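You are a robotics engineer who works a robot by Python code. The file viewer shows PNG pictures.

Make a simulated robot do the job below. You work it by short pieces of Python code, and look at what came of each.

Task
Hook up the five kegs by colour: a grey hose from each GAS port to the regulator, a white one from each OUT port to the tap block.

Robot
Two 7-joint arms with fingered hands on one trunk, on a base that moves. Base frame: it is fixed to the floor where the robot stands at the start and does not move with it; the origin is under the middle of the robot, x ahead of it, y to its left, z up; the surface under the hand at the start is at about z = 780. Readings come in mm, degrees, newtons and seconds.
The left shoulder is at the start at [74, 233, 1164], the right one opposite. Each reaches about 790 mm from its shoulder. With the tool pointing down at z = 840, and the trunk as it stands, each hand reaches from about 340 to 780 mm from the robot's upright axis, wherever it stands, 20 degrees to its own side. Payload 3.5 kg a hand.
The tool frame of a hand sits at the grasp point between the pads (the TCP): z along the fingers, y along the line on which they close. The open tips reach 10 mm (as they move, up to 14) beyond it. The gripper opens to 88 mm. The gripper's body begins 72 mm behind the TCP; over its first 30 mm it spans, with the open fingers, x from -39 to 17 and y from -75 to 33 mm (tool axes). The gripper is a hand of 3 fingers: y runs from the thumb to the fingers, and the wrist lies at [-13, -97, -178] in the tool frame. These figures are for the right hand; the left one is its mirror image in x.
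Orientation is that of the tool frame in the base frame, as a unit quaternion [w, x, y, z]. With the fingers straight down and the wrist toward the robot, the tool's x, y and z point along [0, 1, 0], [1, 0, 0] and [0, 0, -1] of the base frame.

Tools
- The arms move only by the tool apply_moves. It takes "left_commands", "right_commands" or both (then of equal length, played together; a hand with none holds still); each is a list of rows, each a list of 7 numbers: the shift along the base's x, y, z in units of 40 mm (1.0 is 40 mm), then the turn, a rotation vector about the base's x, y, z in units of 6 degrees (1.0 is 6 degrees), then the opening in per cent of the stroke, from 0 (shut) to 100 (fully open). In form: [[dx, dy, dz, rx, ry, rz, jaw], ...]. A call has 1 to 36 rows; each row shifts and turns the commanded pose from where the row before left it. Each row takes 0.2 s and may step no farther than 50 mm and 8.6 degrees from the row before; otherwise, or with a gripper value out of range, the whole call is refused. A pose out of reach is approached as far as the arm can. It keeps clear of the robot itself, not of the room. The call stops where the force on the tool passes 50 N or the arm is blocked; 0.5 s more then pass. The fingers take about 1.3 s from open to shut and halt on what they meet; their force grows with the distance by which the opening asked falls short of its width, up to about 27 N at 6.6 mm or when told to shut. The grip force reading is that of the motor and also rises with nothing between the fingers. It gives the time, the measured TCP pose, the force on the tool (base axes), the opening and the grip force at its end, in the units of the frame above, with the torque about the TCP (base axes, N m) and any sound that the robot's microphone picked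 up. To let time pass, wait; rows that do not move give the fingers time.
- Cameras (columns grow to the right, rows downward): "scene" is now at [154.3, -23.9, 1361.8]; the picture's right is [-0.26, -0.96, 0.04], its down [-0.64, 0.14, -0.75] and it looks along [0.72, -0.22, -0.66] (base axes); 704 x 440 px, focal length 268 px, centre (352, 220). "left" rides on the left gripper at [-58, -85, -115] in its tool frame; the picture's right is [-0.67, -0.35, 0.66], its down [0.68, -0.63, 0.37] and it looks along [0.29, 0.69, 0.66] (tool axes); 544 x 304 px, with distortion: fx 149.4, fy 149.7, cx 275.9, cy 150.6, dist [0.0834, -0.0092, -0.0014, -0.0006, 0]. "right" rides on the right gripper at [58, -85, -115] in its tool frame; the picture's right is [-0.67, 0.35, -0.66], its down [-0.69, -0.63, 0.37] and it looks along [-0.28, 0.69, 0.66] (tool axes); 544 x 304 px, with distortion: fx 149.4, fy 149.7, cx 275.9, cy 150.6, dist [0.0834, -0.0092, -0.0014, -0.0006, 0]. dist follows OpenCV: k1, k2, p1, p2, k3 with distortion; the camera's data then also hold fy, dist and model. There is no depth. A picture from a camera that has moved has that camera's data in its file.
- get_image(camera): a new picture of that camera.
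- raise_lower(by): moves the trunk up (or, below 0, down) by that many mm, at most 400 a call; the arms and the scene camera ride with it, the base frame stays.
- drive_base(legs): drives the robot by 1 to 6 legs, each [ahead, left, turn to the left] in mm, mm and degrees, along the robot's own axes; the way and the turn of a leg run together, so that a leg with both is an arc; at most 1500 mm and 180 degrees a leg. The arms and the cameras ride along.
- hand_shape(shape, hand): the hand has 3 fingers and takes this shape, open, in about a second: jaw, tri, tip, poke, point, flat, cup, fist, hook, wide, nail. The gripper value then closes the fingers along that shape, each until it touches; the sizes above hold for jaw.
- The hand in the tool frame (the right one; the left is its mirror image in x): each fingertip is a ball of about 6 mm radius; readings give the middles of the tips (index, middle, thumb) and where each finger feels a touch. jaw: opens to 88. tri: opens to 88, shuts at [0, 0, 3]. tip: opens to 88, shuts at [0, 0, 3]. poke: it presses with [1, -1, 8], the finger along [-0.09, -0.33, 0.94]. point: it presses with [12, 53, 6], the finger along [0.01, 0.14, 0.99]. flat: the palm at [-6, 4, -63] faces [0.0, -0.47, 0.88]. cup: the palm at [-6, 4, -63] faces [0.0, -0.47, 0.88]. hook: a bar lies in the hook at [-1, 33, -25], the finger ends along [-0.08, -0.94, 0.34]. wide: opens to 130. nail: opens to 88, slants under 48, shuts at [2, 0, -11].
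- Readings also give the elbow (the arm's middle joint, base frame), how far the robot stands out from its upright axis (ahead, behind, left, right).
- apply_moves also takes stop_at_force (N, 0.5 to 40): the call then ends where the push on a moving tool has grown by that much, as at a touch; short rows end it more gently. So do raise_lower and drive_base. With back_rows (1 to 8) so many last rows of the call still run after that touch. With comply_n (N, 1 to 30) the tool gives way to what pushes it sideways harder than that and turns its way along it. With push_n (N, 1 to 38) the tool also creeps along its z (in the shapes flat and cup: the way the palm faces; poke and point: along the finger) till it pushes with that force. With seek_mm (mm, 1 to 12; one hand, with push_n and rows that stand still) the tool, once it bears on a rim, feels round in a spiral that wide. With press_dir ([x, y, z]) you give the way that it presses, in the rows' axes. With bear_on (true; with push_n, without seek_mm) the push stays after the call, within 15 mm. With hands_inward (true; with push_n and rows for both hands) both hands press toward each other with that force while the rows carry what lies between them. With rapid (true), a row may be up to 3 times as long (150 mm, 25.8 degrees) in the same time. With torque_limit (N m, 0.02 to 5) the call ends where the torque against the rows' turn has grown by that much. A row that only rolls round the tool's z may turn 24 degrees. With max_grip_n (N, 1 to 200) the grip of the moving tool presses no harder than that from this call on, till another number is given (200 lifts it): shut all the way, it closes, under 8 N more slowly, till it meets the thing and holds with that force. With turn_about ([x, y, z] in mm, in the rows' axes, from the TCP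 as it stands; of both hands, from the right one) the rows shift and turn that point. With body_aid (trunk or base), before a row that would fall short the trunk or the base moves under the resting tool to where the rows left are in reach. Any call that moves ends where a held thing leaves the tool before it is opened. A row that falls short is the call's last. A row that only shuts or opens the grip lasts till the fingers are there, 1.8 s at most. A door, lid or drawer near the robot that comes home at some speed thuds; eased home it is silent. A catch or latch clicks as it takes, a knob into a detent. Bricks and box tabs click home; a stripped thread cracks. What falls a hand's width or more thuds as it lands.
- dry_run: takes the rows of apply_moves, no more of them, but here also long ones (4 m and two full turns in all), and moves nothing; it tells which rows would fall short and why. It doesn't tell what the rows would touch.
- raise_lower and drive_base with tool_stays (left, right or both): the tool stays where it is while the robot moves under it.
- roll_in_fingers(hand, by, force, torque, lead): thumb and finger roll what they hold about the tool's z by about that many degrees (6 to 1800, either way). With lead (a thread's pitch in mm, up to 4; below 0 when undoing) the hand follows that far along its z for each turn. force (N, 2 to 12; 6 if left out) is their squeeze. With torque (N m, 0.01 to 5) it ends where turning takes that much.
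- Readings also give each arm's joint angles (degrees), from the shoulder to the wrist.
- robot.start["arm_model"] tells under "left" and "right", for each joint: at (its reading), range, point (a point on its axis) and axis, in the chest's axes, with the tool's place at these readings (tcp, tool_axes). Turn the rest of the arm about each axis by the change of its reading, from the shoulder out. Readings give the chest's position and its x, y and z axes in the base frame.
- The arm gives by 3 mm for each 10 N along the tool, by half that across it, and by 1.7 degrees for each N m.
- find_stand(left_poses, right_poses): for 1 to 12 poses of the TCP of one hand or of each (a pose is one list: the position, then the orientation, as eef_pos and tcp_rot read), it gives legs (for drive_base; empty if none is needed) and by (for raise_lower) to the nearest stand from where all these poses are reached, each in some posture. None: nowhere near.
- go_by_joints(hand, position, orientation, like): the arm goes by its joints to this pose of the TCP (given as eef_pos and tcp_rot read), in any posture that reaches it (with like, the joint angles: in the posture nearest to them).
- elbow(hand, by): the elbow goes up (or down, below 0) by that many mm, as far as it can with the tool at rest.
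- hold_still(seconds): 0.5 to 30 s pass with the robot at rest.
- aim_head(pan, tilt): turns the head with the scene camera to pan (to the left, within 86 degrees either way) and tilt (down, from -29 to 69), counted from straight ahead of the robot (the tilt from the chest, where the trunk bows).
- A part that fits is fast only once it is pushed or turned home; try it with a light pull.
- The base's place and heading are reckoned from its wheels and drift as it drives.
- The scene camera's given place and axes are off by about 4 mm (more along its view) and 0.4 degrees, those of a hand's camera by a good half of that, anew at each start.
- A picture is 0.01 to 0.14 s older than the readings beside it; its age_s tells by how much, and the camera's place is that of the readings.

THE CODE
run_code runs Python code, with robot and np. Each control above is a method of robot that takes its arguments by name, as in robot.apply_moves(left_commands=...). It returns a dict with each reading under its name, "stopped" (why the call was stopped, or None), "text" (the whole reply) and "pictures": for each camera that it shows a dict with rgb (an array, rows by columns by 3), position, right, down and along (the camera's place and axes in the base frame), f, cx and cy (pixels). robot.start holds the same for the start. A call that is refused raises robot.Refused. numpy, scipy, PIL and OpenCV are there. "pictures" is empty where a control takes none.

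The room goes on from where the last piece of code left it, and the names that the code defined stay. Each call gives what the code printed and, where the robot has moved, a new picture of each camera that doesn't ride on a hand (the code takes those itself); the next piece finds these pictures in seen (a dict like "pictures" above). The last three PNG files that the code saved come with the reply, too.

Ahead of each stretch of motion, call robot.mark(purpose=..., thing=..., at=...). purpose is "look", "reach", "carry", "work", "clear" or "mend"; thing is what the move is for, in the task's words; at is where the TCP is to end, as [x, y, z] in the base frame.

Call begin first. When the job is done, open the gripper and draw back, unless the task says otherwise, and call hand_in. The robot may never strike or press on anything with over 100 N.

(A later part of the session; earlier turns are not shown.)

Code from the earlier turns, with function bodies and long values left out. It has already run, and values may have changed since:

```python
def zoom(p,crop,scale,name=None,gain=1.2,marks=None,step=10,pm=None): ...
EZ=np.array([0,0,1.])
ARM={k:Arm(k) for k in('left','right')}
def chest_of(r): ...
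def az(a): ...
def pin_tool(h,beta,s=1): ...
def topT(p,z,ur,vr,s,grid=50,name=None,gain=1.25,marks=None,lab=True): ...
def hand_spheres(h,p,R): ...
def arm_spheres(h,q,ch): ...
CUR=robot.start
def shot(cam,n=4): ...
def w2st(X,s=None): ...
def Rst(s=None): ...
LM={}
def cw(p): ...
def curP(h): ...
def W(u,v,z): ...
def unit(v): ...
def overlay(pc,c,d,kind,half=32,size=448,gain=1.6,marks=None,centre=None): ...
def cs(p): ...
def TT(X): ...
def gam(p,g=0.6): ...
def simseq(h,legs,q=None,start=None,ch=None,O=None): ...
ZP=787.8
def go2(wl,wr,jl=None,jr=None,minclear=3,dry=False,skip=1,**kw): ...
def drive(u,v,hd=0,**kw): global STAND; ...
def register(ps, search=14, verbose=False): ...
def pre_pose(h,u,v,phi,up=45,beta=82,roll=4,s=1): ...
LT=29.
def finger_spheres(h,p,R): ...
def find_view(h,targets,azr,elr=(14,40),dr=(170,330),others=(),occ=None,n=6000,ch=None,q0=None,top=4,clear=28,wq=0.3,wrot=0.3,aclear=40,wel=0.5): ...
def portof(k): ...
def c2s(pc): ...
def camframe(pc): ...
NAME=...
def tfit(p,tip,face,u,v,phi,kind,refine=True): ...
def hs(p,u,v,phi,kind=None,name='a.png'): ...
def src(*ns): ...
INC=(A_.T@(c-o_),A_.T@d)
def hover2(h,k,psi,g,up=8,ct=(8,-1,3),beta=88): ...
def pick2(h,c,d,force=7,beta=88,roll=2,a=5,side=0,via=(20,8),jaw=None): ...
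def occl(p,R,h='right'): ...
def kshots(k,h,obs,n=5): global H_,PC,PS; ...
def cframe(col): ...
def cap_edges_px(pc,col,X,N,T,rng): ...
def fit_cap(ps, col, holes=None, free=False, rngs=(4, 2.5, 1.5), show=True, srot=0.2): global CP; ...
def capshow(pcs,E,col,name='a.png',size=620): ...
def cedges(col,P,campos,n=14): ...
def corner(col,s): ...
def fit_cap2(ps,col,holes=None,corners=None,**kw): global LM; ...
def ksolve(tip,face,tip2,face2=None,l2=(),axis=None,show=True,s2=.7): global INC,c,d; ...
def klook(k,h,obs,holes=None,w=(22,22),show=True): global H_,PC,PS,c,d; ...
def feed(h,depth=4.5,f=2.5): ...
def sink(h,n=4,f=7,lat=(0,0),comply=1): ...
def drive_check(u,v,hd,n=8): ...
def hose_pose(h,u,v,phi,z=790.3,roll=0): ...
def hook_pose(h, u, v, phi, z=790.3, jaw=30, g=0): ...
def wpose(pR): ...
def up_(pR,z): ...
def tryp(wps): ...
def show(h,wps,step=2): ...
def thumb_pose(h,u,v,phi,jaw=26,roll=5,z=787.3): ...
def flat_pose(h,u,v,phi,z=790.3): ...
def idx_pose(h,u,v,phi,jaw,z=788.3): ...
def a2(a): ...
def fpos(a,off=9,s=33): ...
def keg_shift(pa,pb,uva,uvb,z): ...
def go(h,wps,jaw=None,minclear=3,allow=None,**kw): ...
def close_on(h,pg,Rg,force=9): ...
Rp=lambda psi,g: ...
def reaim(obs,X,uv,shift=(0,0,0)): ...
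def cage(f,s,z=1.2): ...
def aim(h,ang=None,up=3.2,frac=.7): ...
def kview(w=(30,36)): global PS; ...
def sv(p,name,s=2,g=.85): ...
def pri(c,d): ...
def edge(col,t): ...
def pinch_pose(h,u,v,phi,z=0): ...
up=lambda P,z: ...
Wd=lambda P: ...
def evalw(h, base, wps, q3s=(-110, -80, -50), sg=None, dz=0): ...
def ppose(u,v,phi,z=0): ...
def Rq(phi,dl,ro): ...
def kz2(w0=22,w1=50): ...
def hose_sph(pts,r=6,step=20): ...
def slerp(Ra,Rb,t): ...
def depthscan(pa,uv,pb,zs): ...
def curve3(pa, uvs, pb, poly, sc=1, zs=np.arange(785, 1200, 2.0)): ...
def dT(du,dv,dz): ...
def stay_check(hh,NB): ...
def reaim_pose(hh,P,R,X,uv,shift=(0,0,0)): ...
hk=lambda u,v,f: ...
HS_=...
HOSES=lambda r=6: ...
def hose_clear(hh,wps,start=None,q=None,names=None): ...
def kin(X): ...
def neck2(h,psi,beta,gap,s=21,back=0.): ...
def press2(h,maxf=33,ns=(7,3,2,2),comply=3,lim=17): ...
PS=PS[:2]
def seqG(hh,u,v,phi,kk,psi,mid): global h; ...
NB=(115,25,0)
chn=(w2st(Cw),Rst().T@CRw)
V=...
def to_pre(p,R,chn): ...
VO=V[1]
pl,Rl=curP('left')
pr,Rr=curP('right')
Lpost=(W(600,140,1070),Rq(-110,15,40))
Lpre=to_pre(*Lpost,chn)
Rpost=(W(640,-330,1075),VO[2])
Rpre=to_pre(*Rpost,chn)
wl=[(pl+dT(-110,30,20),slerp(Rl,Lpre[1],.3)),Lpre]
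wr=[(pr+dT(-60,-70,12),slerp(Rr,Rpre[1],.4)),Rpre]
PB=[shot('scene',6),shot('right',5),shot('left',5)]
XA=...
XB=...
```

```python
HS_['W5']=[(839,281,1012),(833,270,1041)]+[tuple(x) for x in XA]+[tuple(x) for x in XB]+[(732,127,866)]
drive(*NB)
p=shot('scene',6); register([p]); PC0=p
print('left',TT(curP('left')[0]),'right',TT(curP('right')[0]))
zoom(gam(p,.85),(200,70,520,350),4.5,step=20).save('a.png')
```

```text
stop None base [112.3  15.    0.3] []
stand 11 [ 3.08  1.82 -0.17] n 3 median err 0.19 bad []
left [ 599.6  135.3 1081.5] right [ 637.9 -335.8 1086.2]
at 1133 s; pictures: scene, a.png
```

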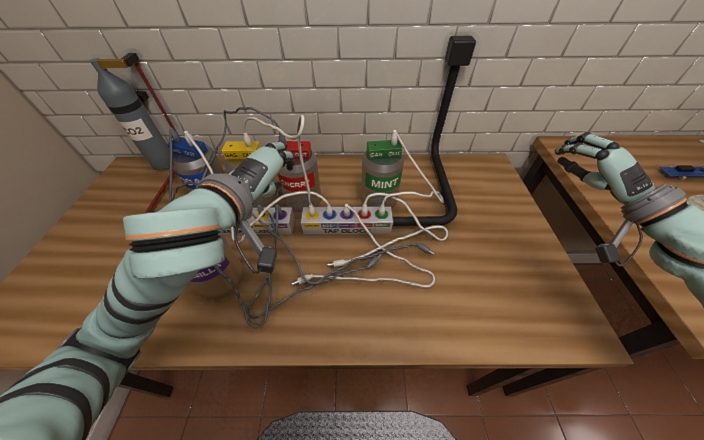

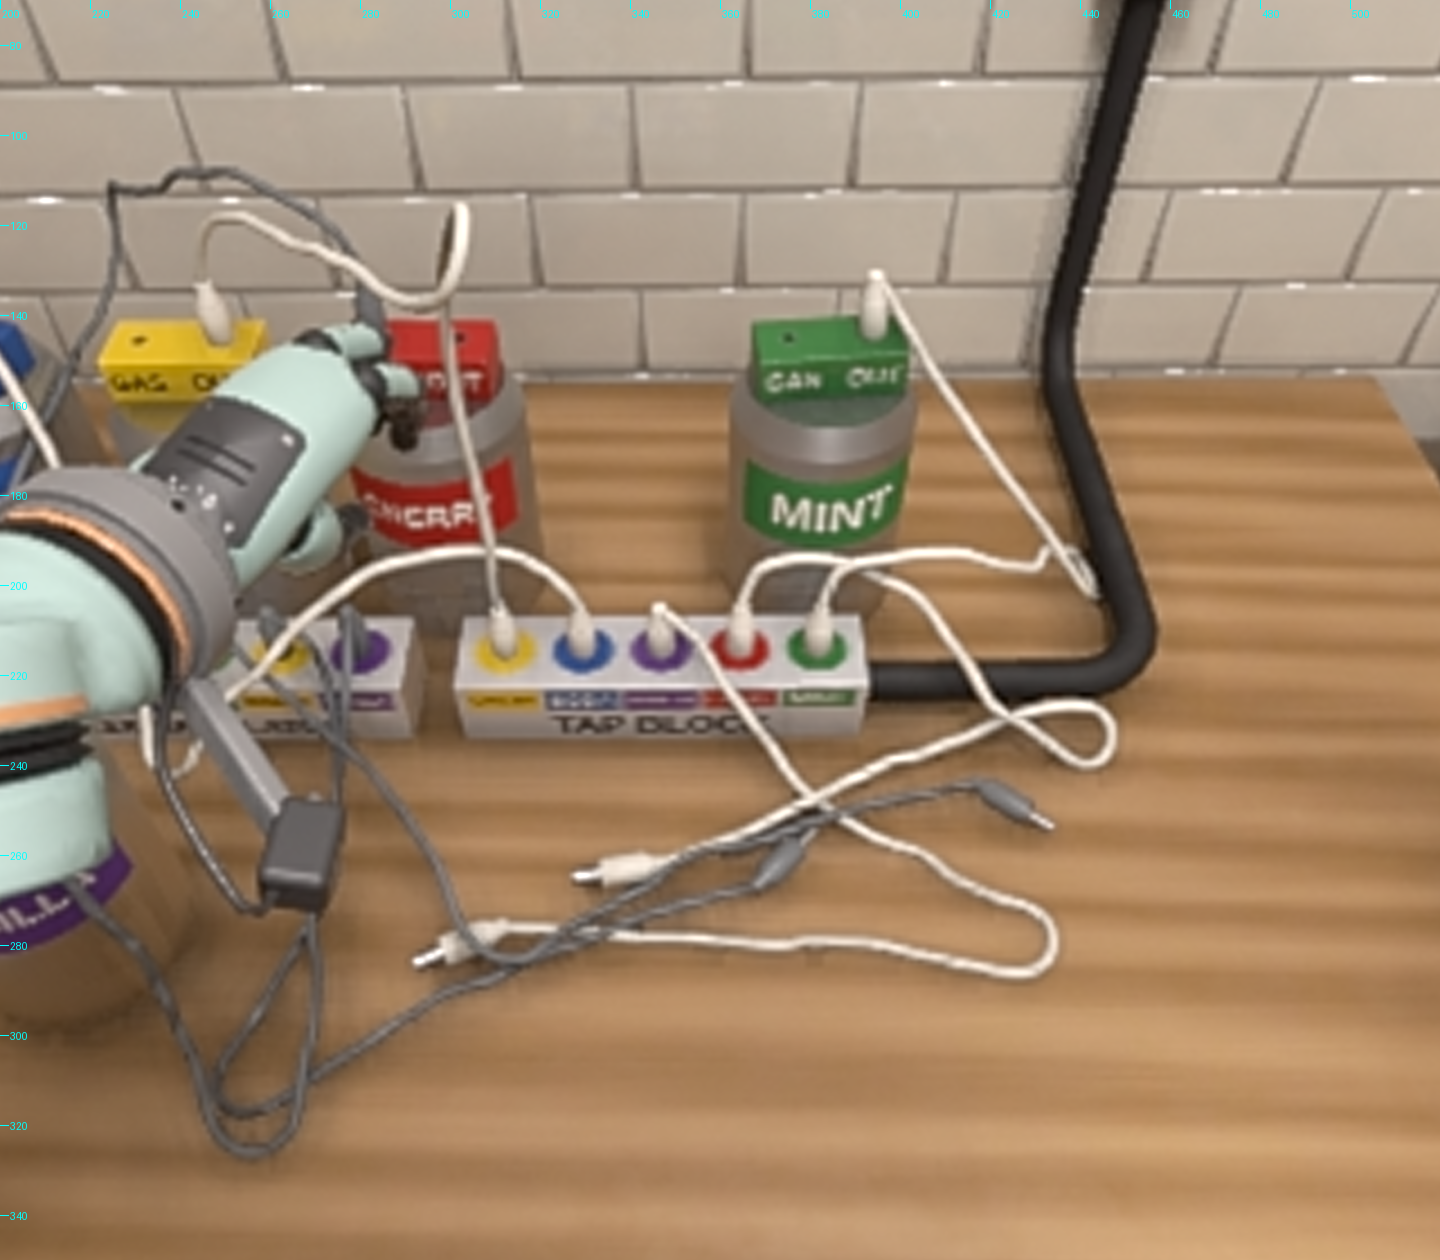

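```python
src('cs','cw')
Z=lambda pts:[(200+x/4.5,70+y/4.5) for x,y in pts]; Zo=lambda pts:[(330+x/5,70+y/5) for x,y in pts]
pa,pb=c2s(cw(PC0)),c2s(cw(PB[0]))
print('W2'); X2=curve3(pa,Z([(760,570),(810,556),(880,578),(930,612),(975,680),(1010,722),(1085,765)]),pb,Zo([(905,615),(940,570),(1000,556),(1060,575),(1105,620),(1135,690),(1165,722),(1235,765)]),zs=np.arange(783,950,1.))
X2b=curve3(pa,Z([(1112,738),(1090,706),(1020,714),(900,758),(810,800),(720,843)]),pb,Zo([(1235,765),(1257,735),(1230,705),(1165,716),(1060,770),(990,825),(920,865),(860,895)]),zs=np.arange(783,950,1.))
print('G3'); X3=curve3(pa,Z([(970,783),(900,793),(830,815),(760,838),(690,858),(620,900),(550,945),(510,962),(470,930),(430,850),(380,780)]),pb,Zo([(1140,792),(1080,808),(1020,835),(960,862),(900,880),(850,925),(800,985),(765,1005),(725,965),(660,875),(580,805),(510,760)]),zs=np.arange(783,950,1.))
topT(cw(PC0),ZP,(520,760),(-280,100),4,grid=20,name='a.png')
```

```text
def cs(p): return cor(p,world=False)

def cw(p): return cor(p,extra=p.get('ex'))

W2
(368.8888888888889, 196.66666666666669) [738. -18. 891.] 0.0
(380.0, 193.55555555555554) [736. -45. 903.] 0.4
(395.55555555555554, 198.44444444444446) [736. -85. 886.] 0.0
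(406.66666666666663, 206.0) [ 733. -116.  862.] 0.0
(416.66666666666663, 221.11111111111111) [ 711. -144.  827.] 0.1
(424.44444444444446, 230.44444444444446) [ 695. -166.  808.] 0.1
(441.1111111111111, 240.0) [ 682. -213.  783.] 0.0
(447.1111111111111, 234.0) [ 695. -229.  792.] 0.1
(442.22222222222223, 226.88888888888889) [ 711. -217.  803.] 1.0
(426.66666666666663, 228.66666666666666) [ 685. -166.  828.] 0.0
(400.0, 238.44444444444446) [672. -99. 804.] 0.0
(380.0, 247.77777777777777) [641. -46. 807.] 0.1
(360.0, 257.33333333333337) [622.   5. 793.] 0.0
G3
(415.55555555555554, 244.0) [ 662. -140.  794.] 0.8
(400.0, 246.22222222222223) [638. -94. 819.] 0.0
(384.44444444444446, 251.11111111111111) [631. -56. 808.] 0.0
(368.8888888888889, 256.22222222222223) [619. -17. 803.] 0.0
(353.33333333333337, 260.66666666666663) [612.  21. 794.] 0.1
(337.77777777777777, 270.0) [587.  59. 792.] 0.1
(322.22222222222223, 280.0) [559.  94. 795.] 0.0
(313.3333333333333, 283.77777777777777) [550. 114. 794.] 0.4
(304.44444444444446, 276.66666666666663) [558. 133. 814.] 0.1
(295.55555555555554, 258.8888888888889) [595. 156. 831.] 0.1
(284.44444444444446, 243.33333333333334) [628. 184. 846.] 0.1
at 1133 s; pictures: a.png
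```

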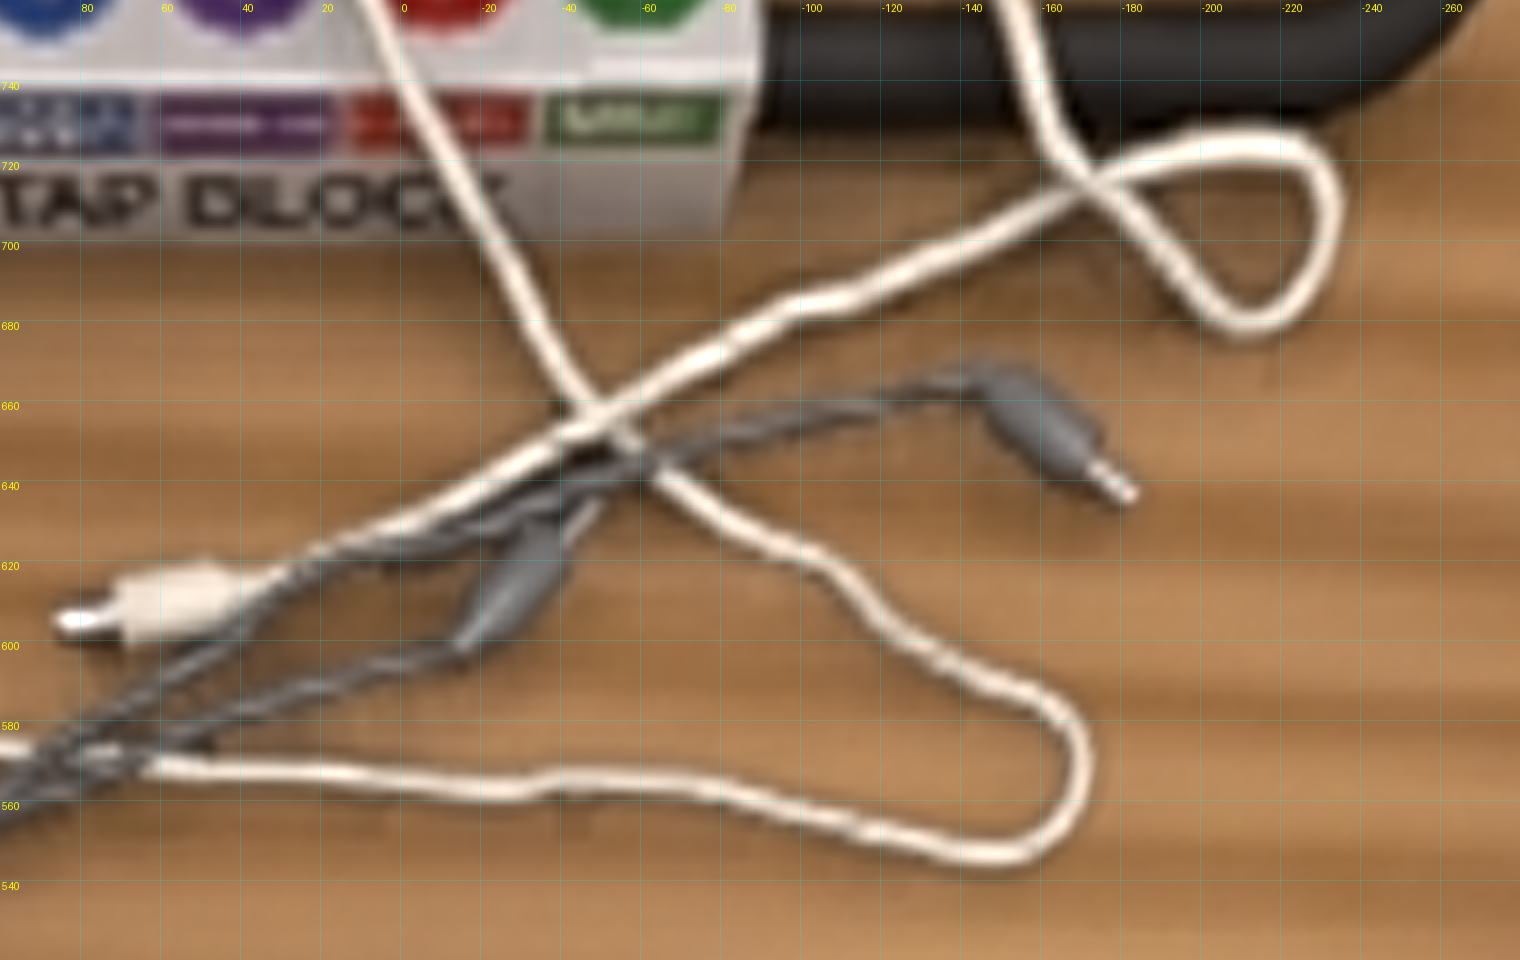

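```python
HS_['W2']=[(735,-11,866)]+[tuple(x) for x in X2]+[tuple(x) for x in X2b]
HS_['G3']=[(733,311,868),(706,268,875),(662,238,873)]+[tuple(x) for x in X3[::-1]]
HS_['W3']=[(842,-81,1012),(800,-160,900),(790,-220,830),(760,-170,870),(738,-100,900),(735,-57,866)]
h='left'; k='Ggreen'; KIND='g'
pre=pre_pose(h,653,-160.5,-126,up=26,beta=88,roll=2); pl,Rl=curP(h)
wl=[(W(605,-10,1010),slerp(Rl,pre[1],.45)),(W(640,-135,890),slerp(Rl,pre[1],.95)),pre]
show(h,wl,2); hose_clear(h,wl)
robot.mark(purpose='reach',thing='free plug of the mint gas hose',at=[float(x) for x in pre[0]-26*EZ])
go(h,wl,jaw=26,vmax=40)
p=shot(h,6); hs(p,653,-160.5,-126)
```

```text
0 [ 600.  135. 1082.] [ 40.  33. -21. 141.  39. -99.  54.] 0.0 (102, 'purple', 14) elbow [360. 388. 952.]
2 [ 601.   92. 1060.] [  44.   26.  -27.  136.   40. -105.   57.] 0.0 (83, 'purple', 16) elbow [378. 350. 948.]
4 [ 604.   19. 1024.] [  49.   16.  -33.  125.   42. -110.   61.] 0.0 (73, 'purple', 16) elbow [396. 290. 948.]
6 [615. -45. 976.] [  53.    9.  -38.  110.   43. -105.   61.] 0.0 (82, 'purple', 16) elbow [406. 247. 955.]
8 [ 631. -102.  921.] [ 58.   3. -40.  90.  44. -94.  57.] 0.0 (99, 'purple', 16) elbow [414. 208. 970.]
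10 [ 646. -146.  856.] [ 63.  -3. -44.  67.  43. -78.  49.] 0.0 (64, 'bpipe', 0) elbow [416. 169. 987.]
12 [ 654. -160.  816.] [ 65.  -7. -45.  54.  42. -67.  44.] 0.0 (36, 'bpipe', 0) elbow [413. 149. 995.]
left {'W4': (179, 3), 'G3': (20, 12), 'G2': (134, 5), 'G1': (60, 5), 'G4': (240, 0), 'G5': (295, 4), 'W5': (43, 1), 'W3': (52, 11), 'W2': (-2, 12)}
t 1135.6 stop=None | T [ 651.9 -160.2  815.3] F [0.8 0.1 0.5] w 21.3 gf 0.0 q [ 69  -2 -57  57  49 -65  53] || left joints allow a turn about the tool's z of: [50.0, -40.0]
at 1136 s; pictures: scene, a.png
```

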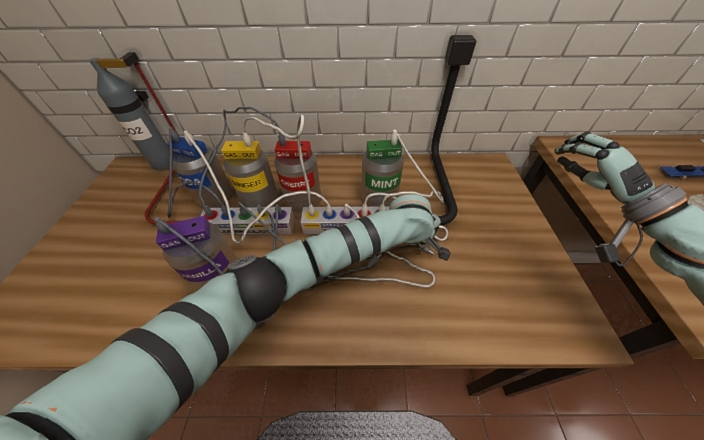

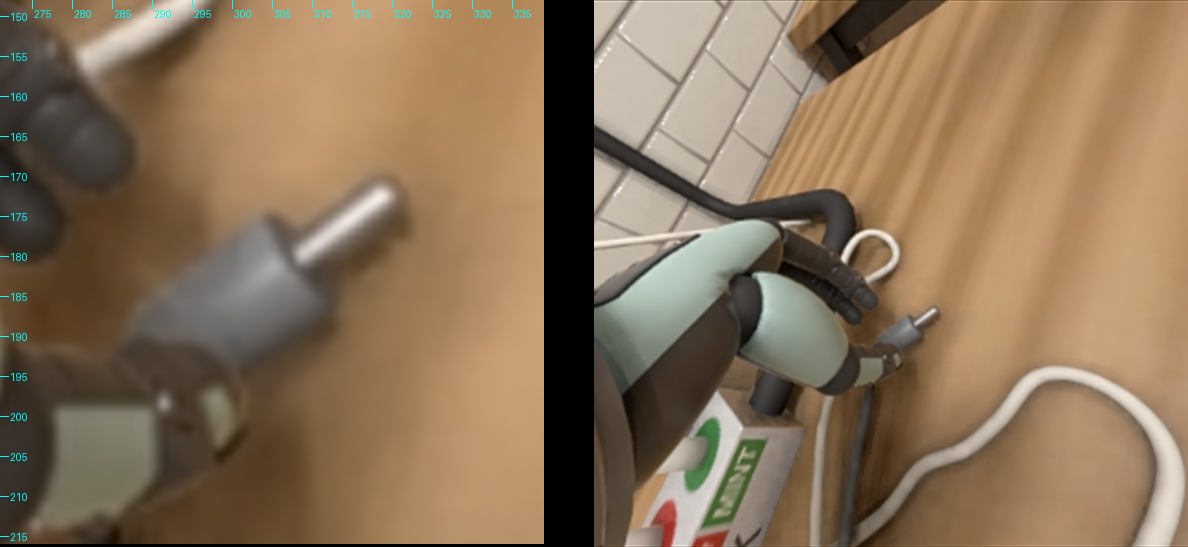

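```python
c,d=tfit(p,(320.2,173.3),(308,181),653,-160.5,-126,'g',refine=False)
overlay(gam(cs(p),.8),c,d,'g',size=700,gain=1.2,half=30).save('a.png')
```

```text
res [ 0.2 -0.1 -0.2  0.1]
[ 654.3 -159.6  787.8] (-133.5, 0.0)
at 1136 s; pictures: a.png
```

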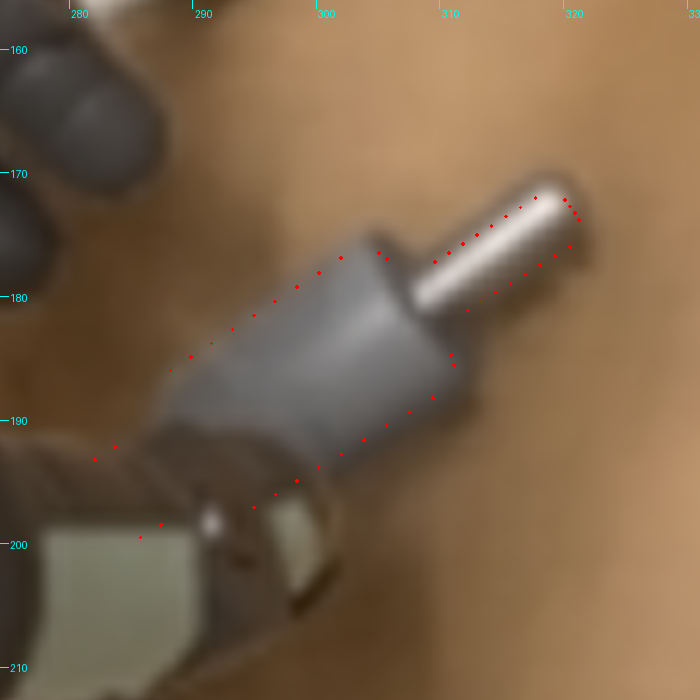

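```python
d=Rst().T@az(-131.5); c=W(654,-159.8,ZP)
pg,Rg=pick2(h,c,d,a=5,via=(15,7),force=9)
ft=np.array(CUR[h+'_fingertips']); print(ft[0,1]-ft[2,1],ft[1,1]-ft[2,1])
p=shot(h,6); hs(p,654,-160,-131)
```

```text
t 1136.4 stop=None | T [ 657.2 -156.7  799.5] F [ 0.7  0.9 -0.2] w 21.3 gf 0.1 q [ 70  -1 -60  52  54 -57  42] || left joints allow a turn about the tool's z of: [30.0, -40.0]
t 1138.2 stop=stopped in row 6 (left hand): the force on the tool changed by as much as was asked; the commanded pose now lies on the row's line, as far along as the tool got | T [ 657.2 -159.3  791.2] F [-1.9 -0.2  0. ] w 21.6 gf 0.1 q [ 72  -1 -65  51  56 -53  43] || left joints allow a turn about the tool's z of: [30.0, -40.0] ; stopped in row 6 (left hand): the force on the tool changed by as much as was asked; the commanded pose now lies on the row's line, as far along as the tool got
off [ 0.89 -1.53  0.73]
t 1139.8 stop=None | T [ 655.4 -158.7  790.8] F [-1.4  1.   3.4] w 9.5 gf 8.3 q [ 72  -1 -65  51  56 -53  43] || left_mean force: [-0.44, 0.97, 3.81] ; left_touch: [[-5.3, 8.8, 3.9], [8.0, 6.6, 2.8], [0.7, -9.3, 3.5]] ; right_mean force: [0.24, 0.16, -0.19] ; left joints allow a turn about the tool's z of: [30.0, -40.0]
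off [-0.94 -0.92  0.33] [[-4.1, 10.5, 3.4], [10.3, 10.7, 3.0], [0.3, -12.5, 1.5]]
23.0 23.2
at 1140 s; pictures: scene, a.png
```

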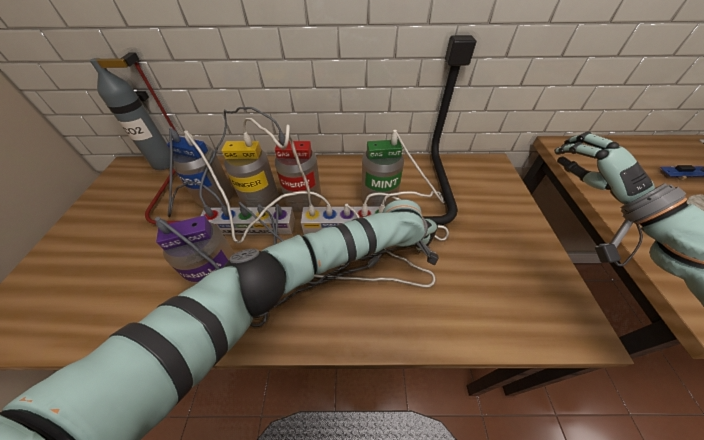

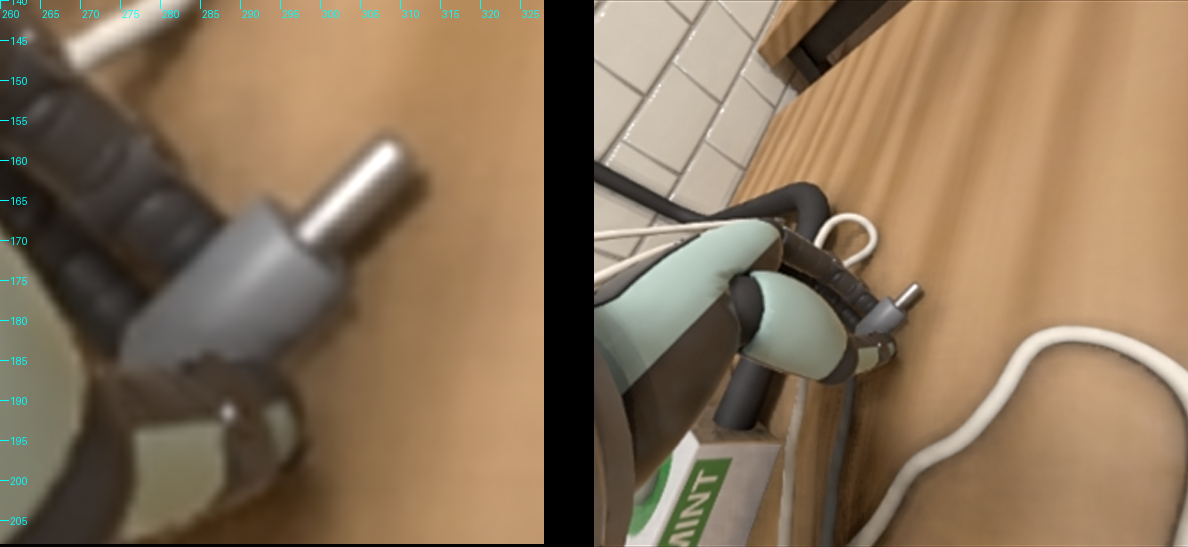

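```python
h='left'; psi=6; hv=hover2(h,k,psi,81,ct=(4,-1.5,3),up=9)
wc=[(W(648,-150,840),Rq(-128,5,15)),(W(660,-120,935),Rq(-115,15,45)),(W(735,-70,1022),Rq(-96,45,68)),(hv[0]+dT(-25,0,18),Rq(-84,74,77)),hv]
simseq(h,[('carry',wc)]); hose_clear(h,wc)
ch=chest_of(CUR); ql,er=ARM[h].ik(ch[1].T@(hv[0]-ch[0]),ch[1].T@hv[1],np.array([98,24,-98,66,-5,-37,45.]),40,margin=4); print(ql.round(0),er)
So=arm_spheres('left',ql,ch)[0]; Og=np.vstack([hand_spheres('left',*hv),finger_spheres('left',*hv)]); HG=portof(k)
HS0=dict(HS_); HS_.pop('G3')
V=find_view('right',[HG+2*EZ,HG+12*EZ],(-150,-100),elr=(12,22),dr=(110,170),others=[So,HOSES()],occ=[Og,Og],aclear=22,clear=24,q0=np.array([65,28,-29,53,-3,11,28.]),n=9000,top=8)
```

```text
carry 20 {'qend': array([ 95.,  25., -95.,  65.,  -6., -34.,  44.]), 'err': 0.0, 'marg': 23, 'clear': (12, 'post7', 0)}
left {'W4': (86, 20), 'G3': (11, 0), 'G2': (151, 7), 'G1': (66, 8), 'G4': (194, 20), 'G5': (279, 11), 'W5': (9, 20), 'W3': (9, 20), 'W2': (-7, 0)}
[ 96.  24. -97.  65.  -6. -34.  47.] 0.0
493 found
tcp [ 931. -106. 1053.] cam [ 787. -135. 1006.] az -117 el 12 L 114 rot 10 sc 4.46 [ 76.  26. -41.  30.  -7.  25.  26.] [64. 23.]
tcp [ 903. -125. 1074.] cam [ 763. -136. 1010.] az -126 el 13 L 129 rot 15 sc 3.94 [ 62.  27. -25.  57.  -9.   6.  19.] [41. 24.]
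tcp [ 906. -126. 1040.] cam [ 756. -121. 1006.] az -133 el 12 L 121 rot 11 sc 3.78 [ 61.  25. -23.  54.  -0.   2.  29.] [62. 94.]
tcp [ 890. -137. 1050.] cam [ 742. -118. 1008.] az -139 el 12 L 129 rot 13 sc 3.73 [ 55.  20. -12.  65.  -4.  -6.  23.] [48. 89.]
tcp [ 909. -152. 1007.] cam [ 756. -138. 1011.] az -129 el 13 L 134 rot 25 sc 4.24 [ 65.  33. -38.  54.  13. -10.  45.] [59. 53.]
tcp [ 919. -126. 1012.] cam [ 765. -121. 1005.] az -130 el 12 L 115 rot 19 sc 3.74 [ 70.  30. -42.  48.   8.  -4.  42.] [103.  61.]
tcp [ 912. -122. 1078.] cam [ 771. -152. 1022.] az -120 el 17 L 140 rot 15 sc 3.69 [ 70.  33. -39.  49.  -7.  14.  27.] [41. 21.]
tcp [ 911. -141. 1054.] cam [ 764. -158. 1012.] az -121 el 12 L 147 rot 12 sc 3.42 [ 68.  35. -40.  52.  -3.   7.  33.] [77. 19.]
at 1140 s; pictures: none, as the robot has not moved
```

```python
pr,Rr=curP('right'); VO=V[2]; wr=[(W(790,-250,1075),slerp(Rr,VO[2],.6)),(VO[1],VO[2])]
hose_clear('right',wr); go2(wc,wr,dry=True,vmax=26,skip=3)
robot.mark(purpose='carry',thing='grey hose plug to the GAS port of the mint keg',at=[float(x) for x in hv[0]])
go2(wc,wr,jl=0,jr=8,vmax=26,skip=3,max_grip_n=13)
print(CUR['left_fingertips'])
kshots(k,h,'right',4); sv(PS[0],'b.png',2); sv(PS[1],'c.png',2); PS=PS[:2]; kz2(50,62)
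```

```text
right {'W4': (222, 11), 'G2': (382, 11), 'G1': (344, 11), 'G4': (317, 11), 'G5': (482, 11), 'W5': (228, 11), 'W3': (44, 11), 'W2': (100, 11)}
20 rows (12, 'post7', 0, 'left', 20) 0 [ 95.  25. -95.  65.  -6. -34.  44.] [ 61.  24. -20.  54. -47.   3.  73.] 
20 rows (12, 'post7', 0, 'left', 20) 0 [ 95.  25. -95.  65.  -6. -34.  44.] [ 61.  24. -20.  54. -47.   3.  73.] 
t 1144.8 stop=None | T [ 838.9  -36.6 1014.6] F [-0.6 -0.6 -0.5] w 9.4 gf 13.1 q [ 94  25 -94  67  -5 -35  42] || left_touch: [[-6.3, 8.0, 3.7], [7.6, 6.0, 2.9], [-0.5, -6.8, 3.5]] ; left joints allow a turn about the tool's z of: [40.0, -90.0] ; right joints allow a turn about the tool's z of: [150.0, -70.0]
t 1144.8 stop=None | T [ 906.8 -126.  1041.9] F [-0.2 -0.7  0.7] w 6.7 gf 0.0 q [ 61  26 -23  57 -41   0  71] || left_touch: [[-6.3, 8.0, 3.7], [7.6, 6.0, 2.9], [-0.5, -6.8, 3.5]] ; left joints allow a turn about the tool's z of: [40.0, -90.0] ; right joints allow a turn about the tool's z of: [150.0, -70.0]
[[-5.9, 10.9, 2.7], [10.9, 9.4, 2.8], [-0.7, -11.1, 3.4]]
at 1145 s; pictures: scene, b.png, c.png, a.png
```

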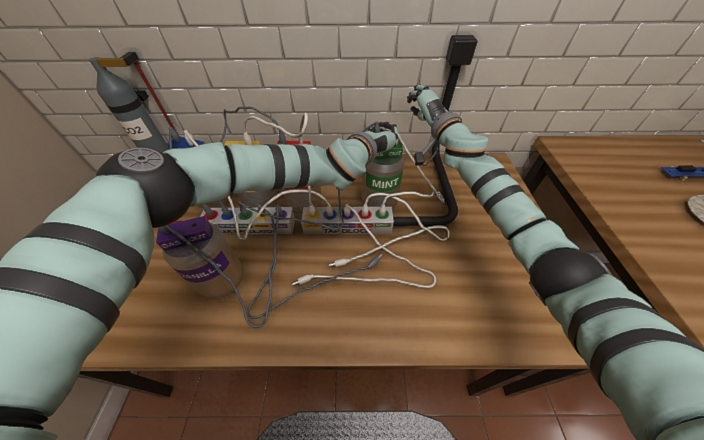

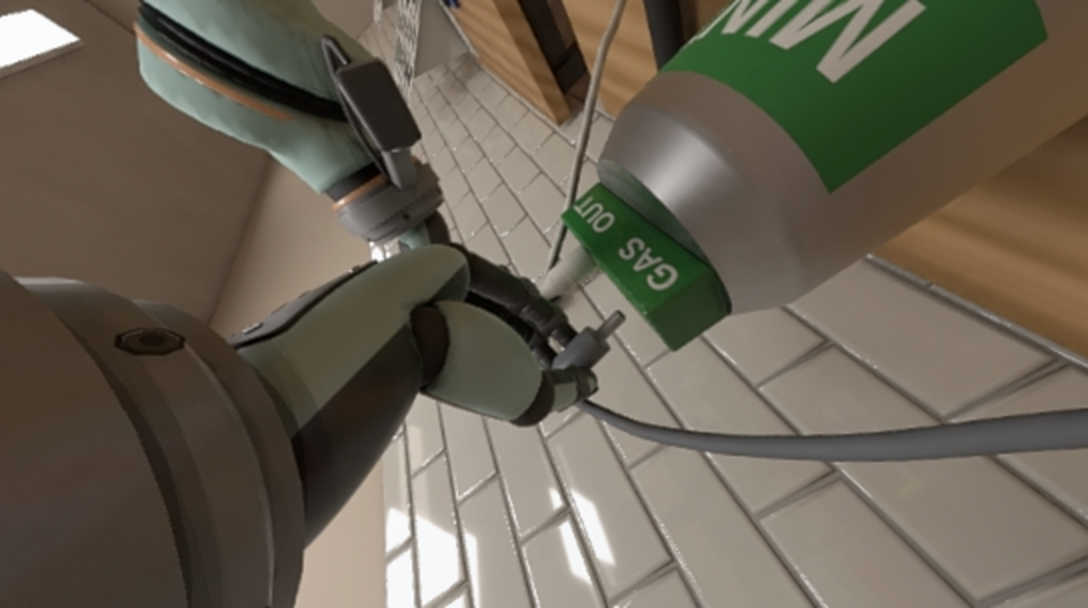

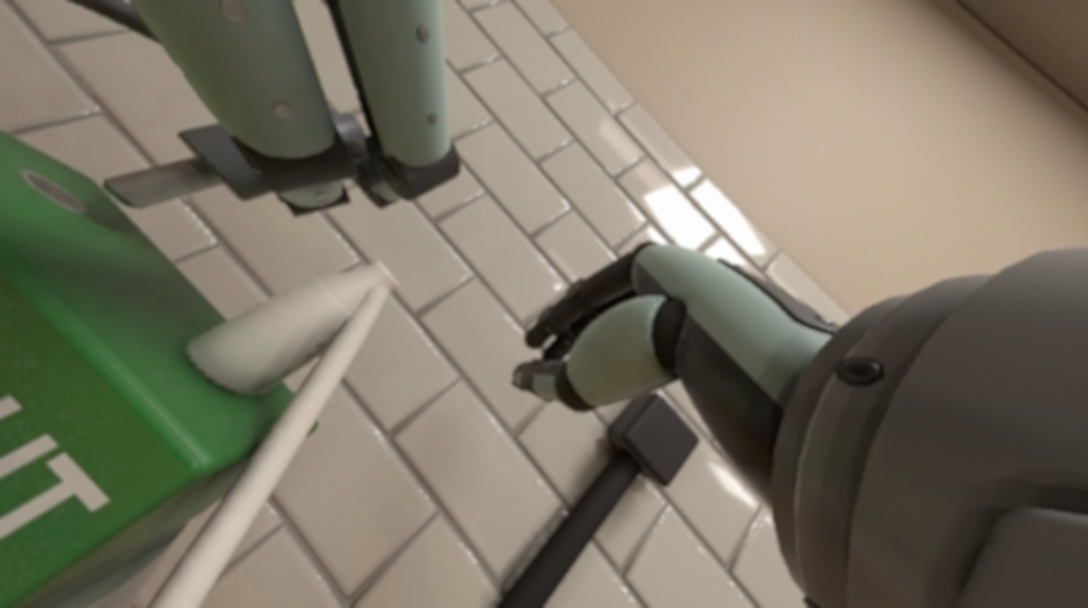

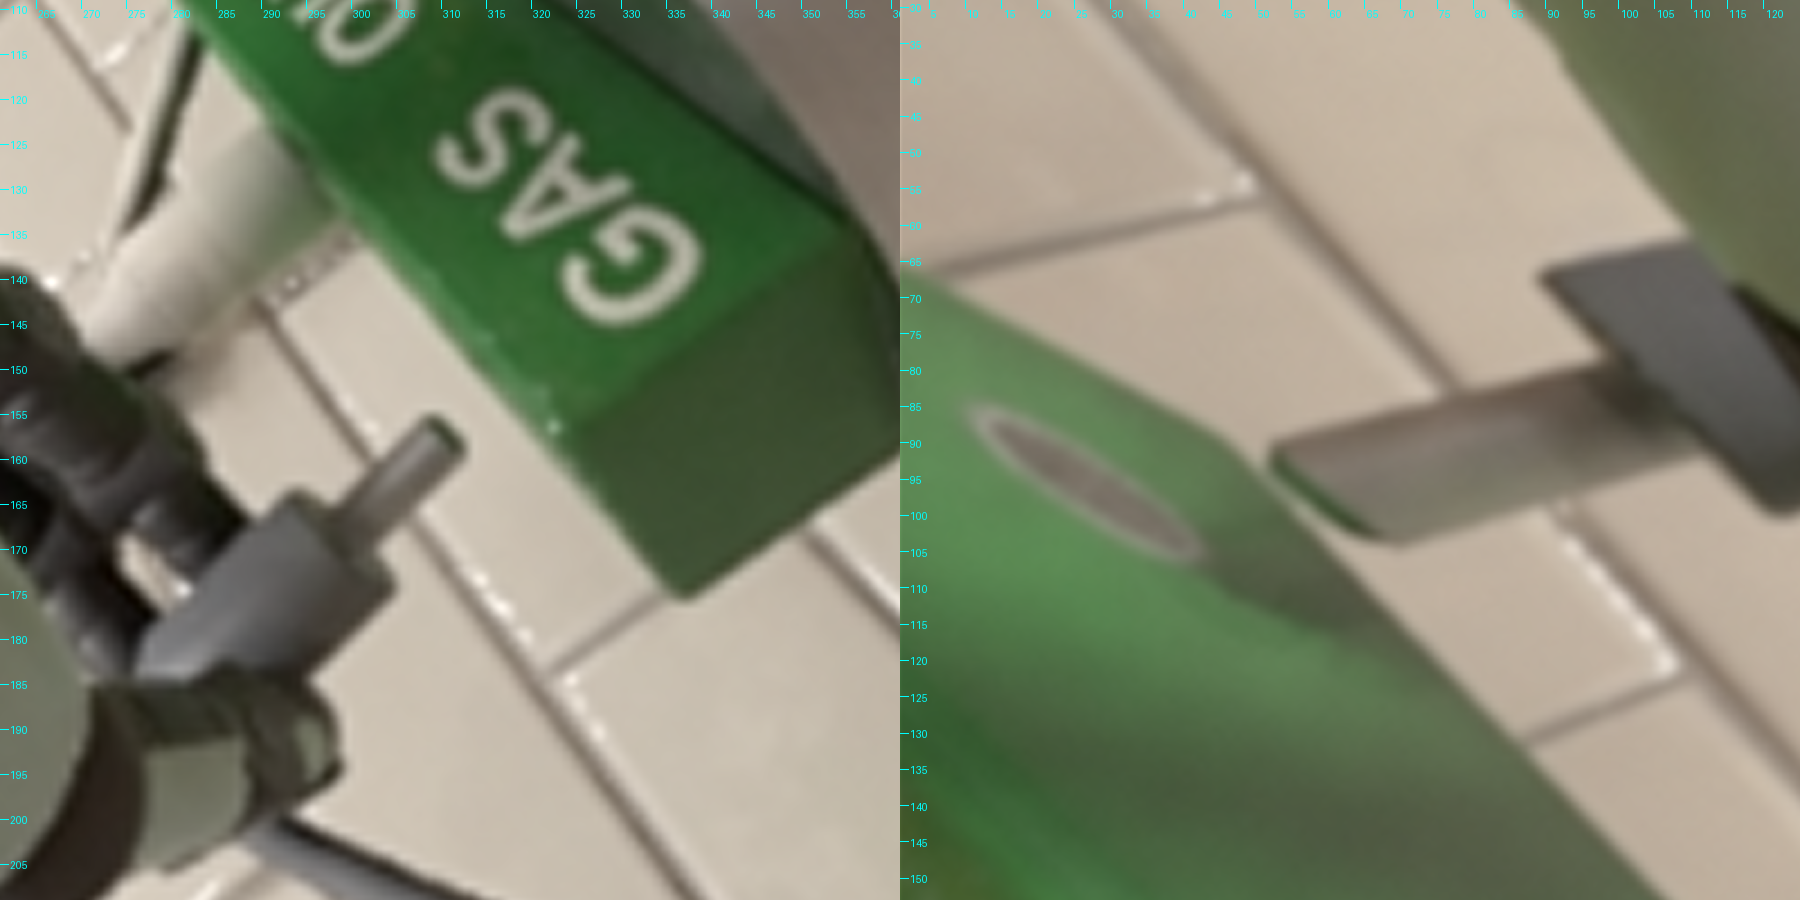

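```python
pcs,E=fit_cap2(PS,'green',holes={1:{'Ggreen':(26.5,95.5)}},corners={0:{'FL':(322.3,157),'BL':(337,176)}})
PC=[c2s(p) for p in pcs]; H_=w2st(LM[k]); pp,RR=curP(h); c=pp+RR@np.array([-4,-1.5,3]); d=RR@pin_tool(h,88)
ksolve((310.7,157.5),(299.5,168.5),(60,97.5),face2=(106,84.5),s2=1.1)
```

```text
left 15 shift [ 3.  -0.8 -1.7] [-0.07 -0.1  -0.25]
right 8 shift [ 5.8  3.1 -0.7] [ 0.19  0.15 -0.08]
[40.97 19.22 30.   -1.07 -0.16]
res [ 0.9 -0.8 -1.   1.2 -0.5  0.5  0.9 -0.5] tip sd [0.4 0.3 0.2]
beta 88 dir [-0.12 -0.08 -0.99] tip-hole [ 2.5 -2.7  5.9]
at 1145 s; pictures: a.png
```

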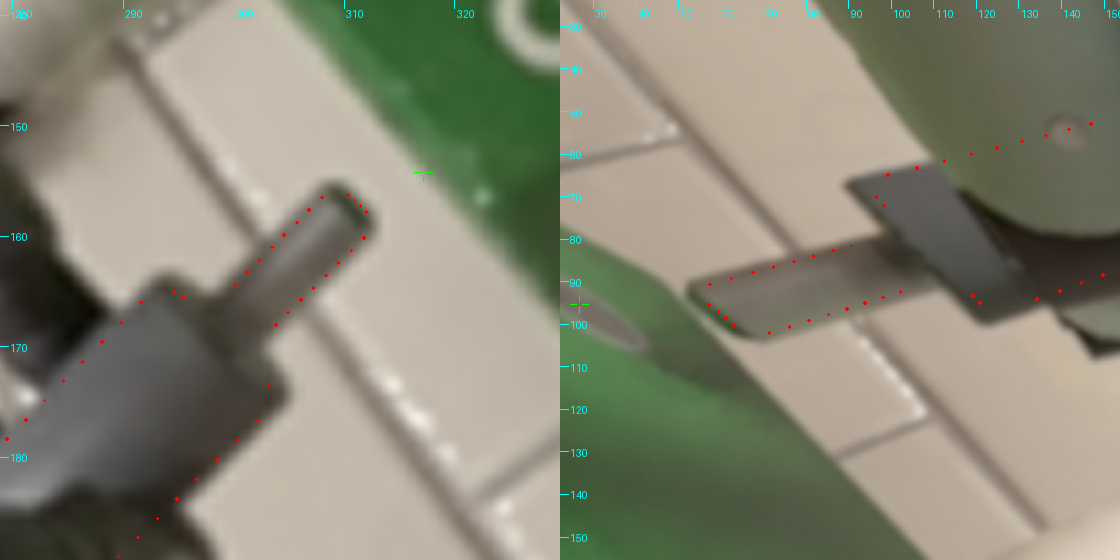

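```python
robot.mark(purpose='work',thing='put the plug into the port '+NAME[k],at=[float(x) for x in portof(k)+np.array([0,0,25])])
aim(h,5.5,up=3.5)
kshots(k,h,'right',4); PS=PS[:2]; kz2(44,62)
```

```text
t 1146.1 stop=None | T [ 832.7  -36.9 1012. ] F [ 1.  -0.8 -0.2] w 9.4 gf 13.0 q [ 93  25 -93  69  -9 -39  42] || left_touch: [[-5.8, 7.8, 3.2], [8.4, 5.2, 3.6], [-0.6, -6.7, 2.9]] ; left joints allow a turn about the tool's z of: [40.0, -80.0]
at 1146 s; pictures: scene, a.png
```

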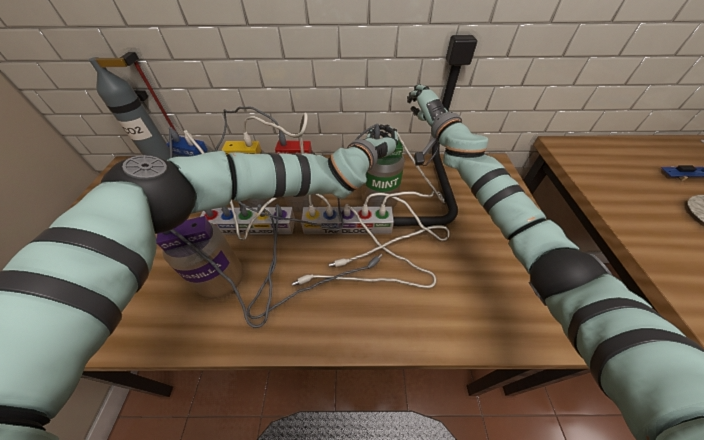

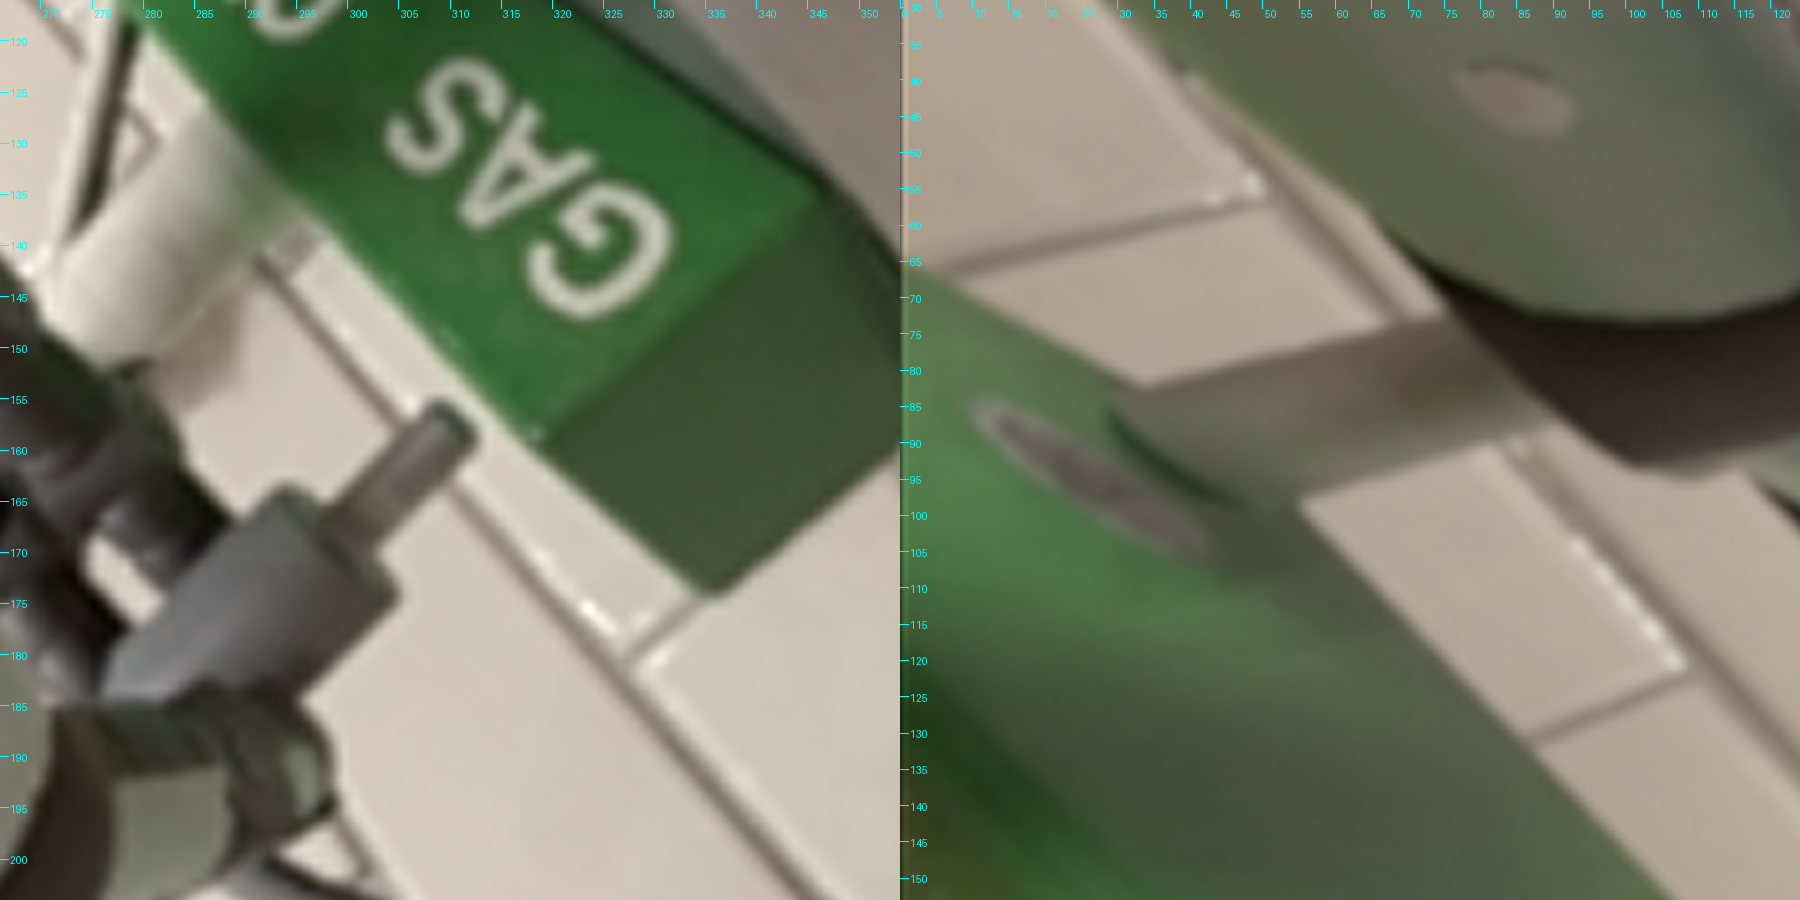

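```python
pcs,E=fit_cap2(PS,'green',holes={1:{'Ggreen':(26.3,95.3)}},corners={0:{'FL':(318,159.3),'BL':(335.8,175)}})
PC=[c2s(p) for p in pcs]; H_=w2st(LM[k]); o_,A_=camframe(PC[0]); c=o_+A_@INC[0]; d=A_@INC[1]
ksolve((310.5,157.4),(299.5,168.5),(38.5,92),l2=[(75,83.2)],s2=1.1)
```

```text
left 14 shift [ 2.  -1.1 -1.8] [ 0.    0.04 -0.12]
right 7 shift [ 5.8  3.5 -0.8] [ 0.19  0.14 -0.08]
[40.97 19.22 30.   -1.07 -0.16]
res [ 0.6 -0.6 -0.9  1.  -0.1 -0.2  0.5] tip sd [0.3 0.3 0.2]
beta 93 dir [-0.12  0.   -0.99] tip-hole [-0.7 -0.9  3.5]
at 1146 s; pictures: a.png
```

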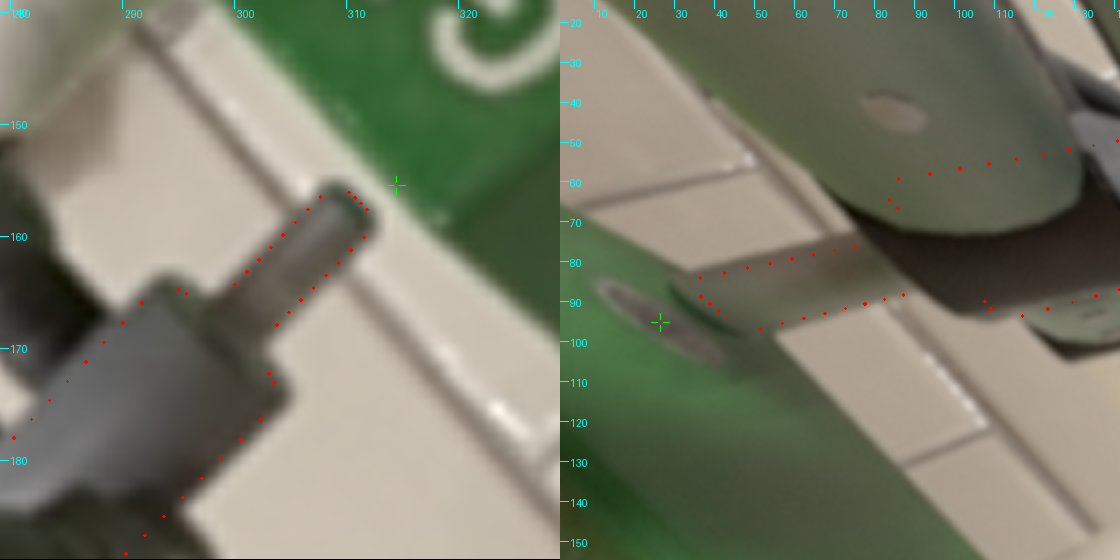

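```python
tip=c+LT*d; d=unit(dT(-.07,-.015,-1)); c=tip-LT*d
feed(h); kview((30,62))
```

```text
stopped [ 0.7  2.2 -8.2] depth by kinematics 4.7 [ 0.3 -0.9  0.1] [[-5.9, 10.9, 2.7], [10.9, 9.4, 2.8], [-0.7, -10.6, 2.0]] []
at 1148 s; pictures: scene, a.png
```

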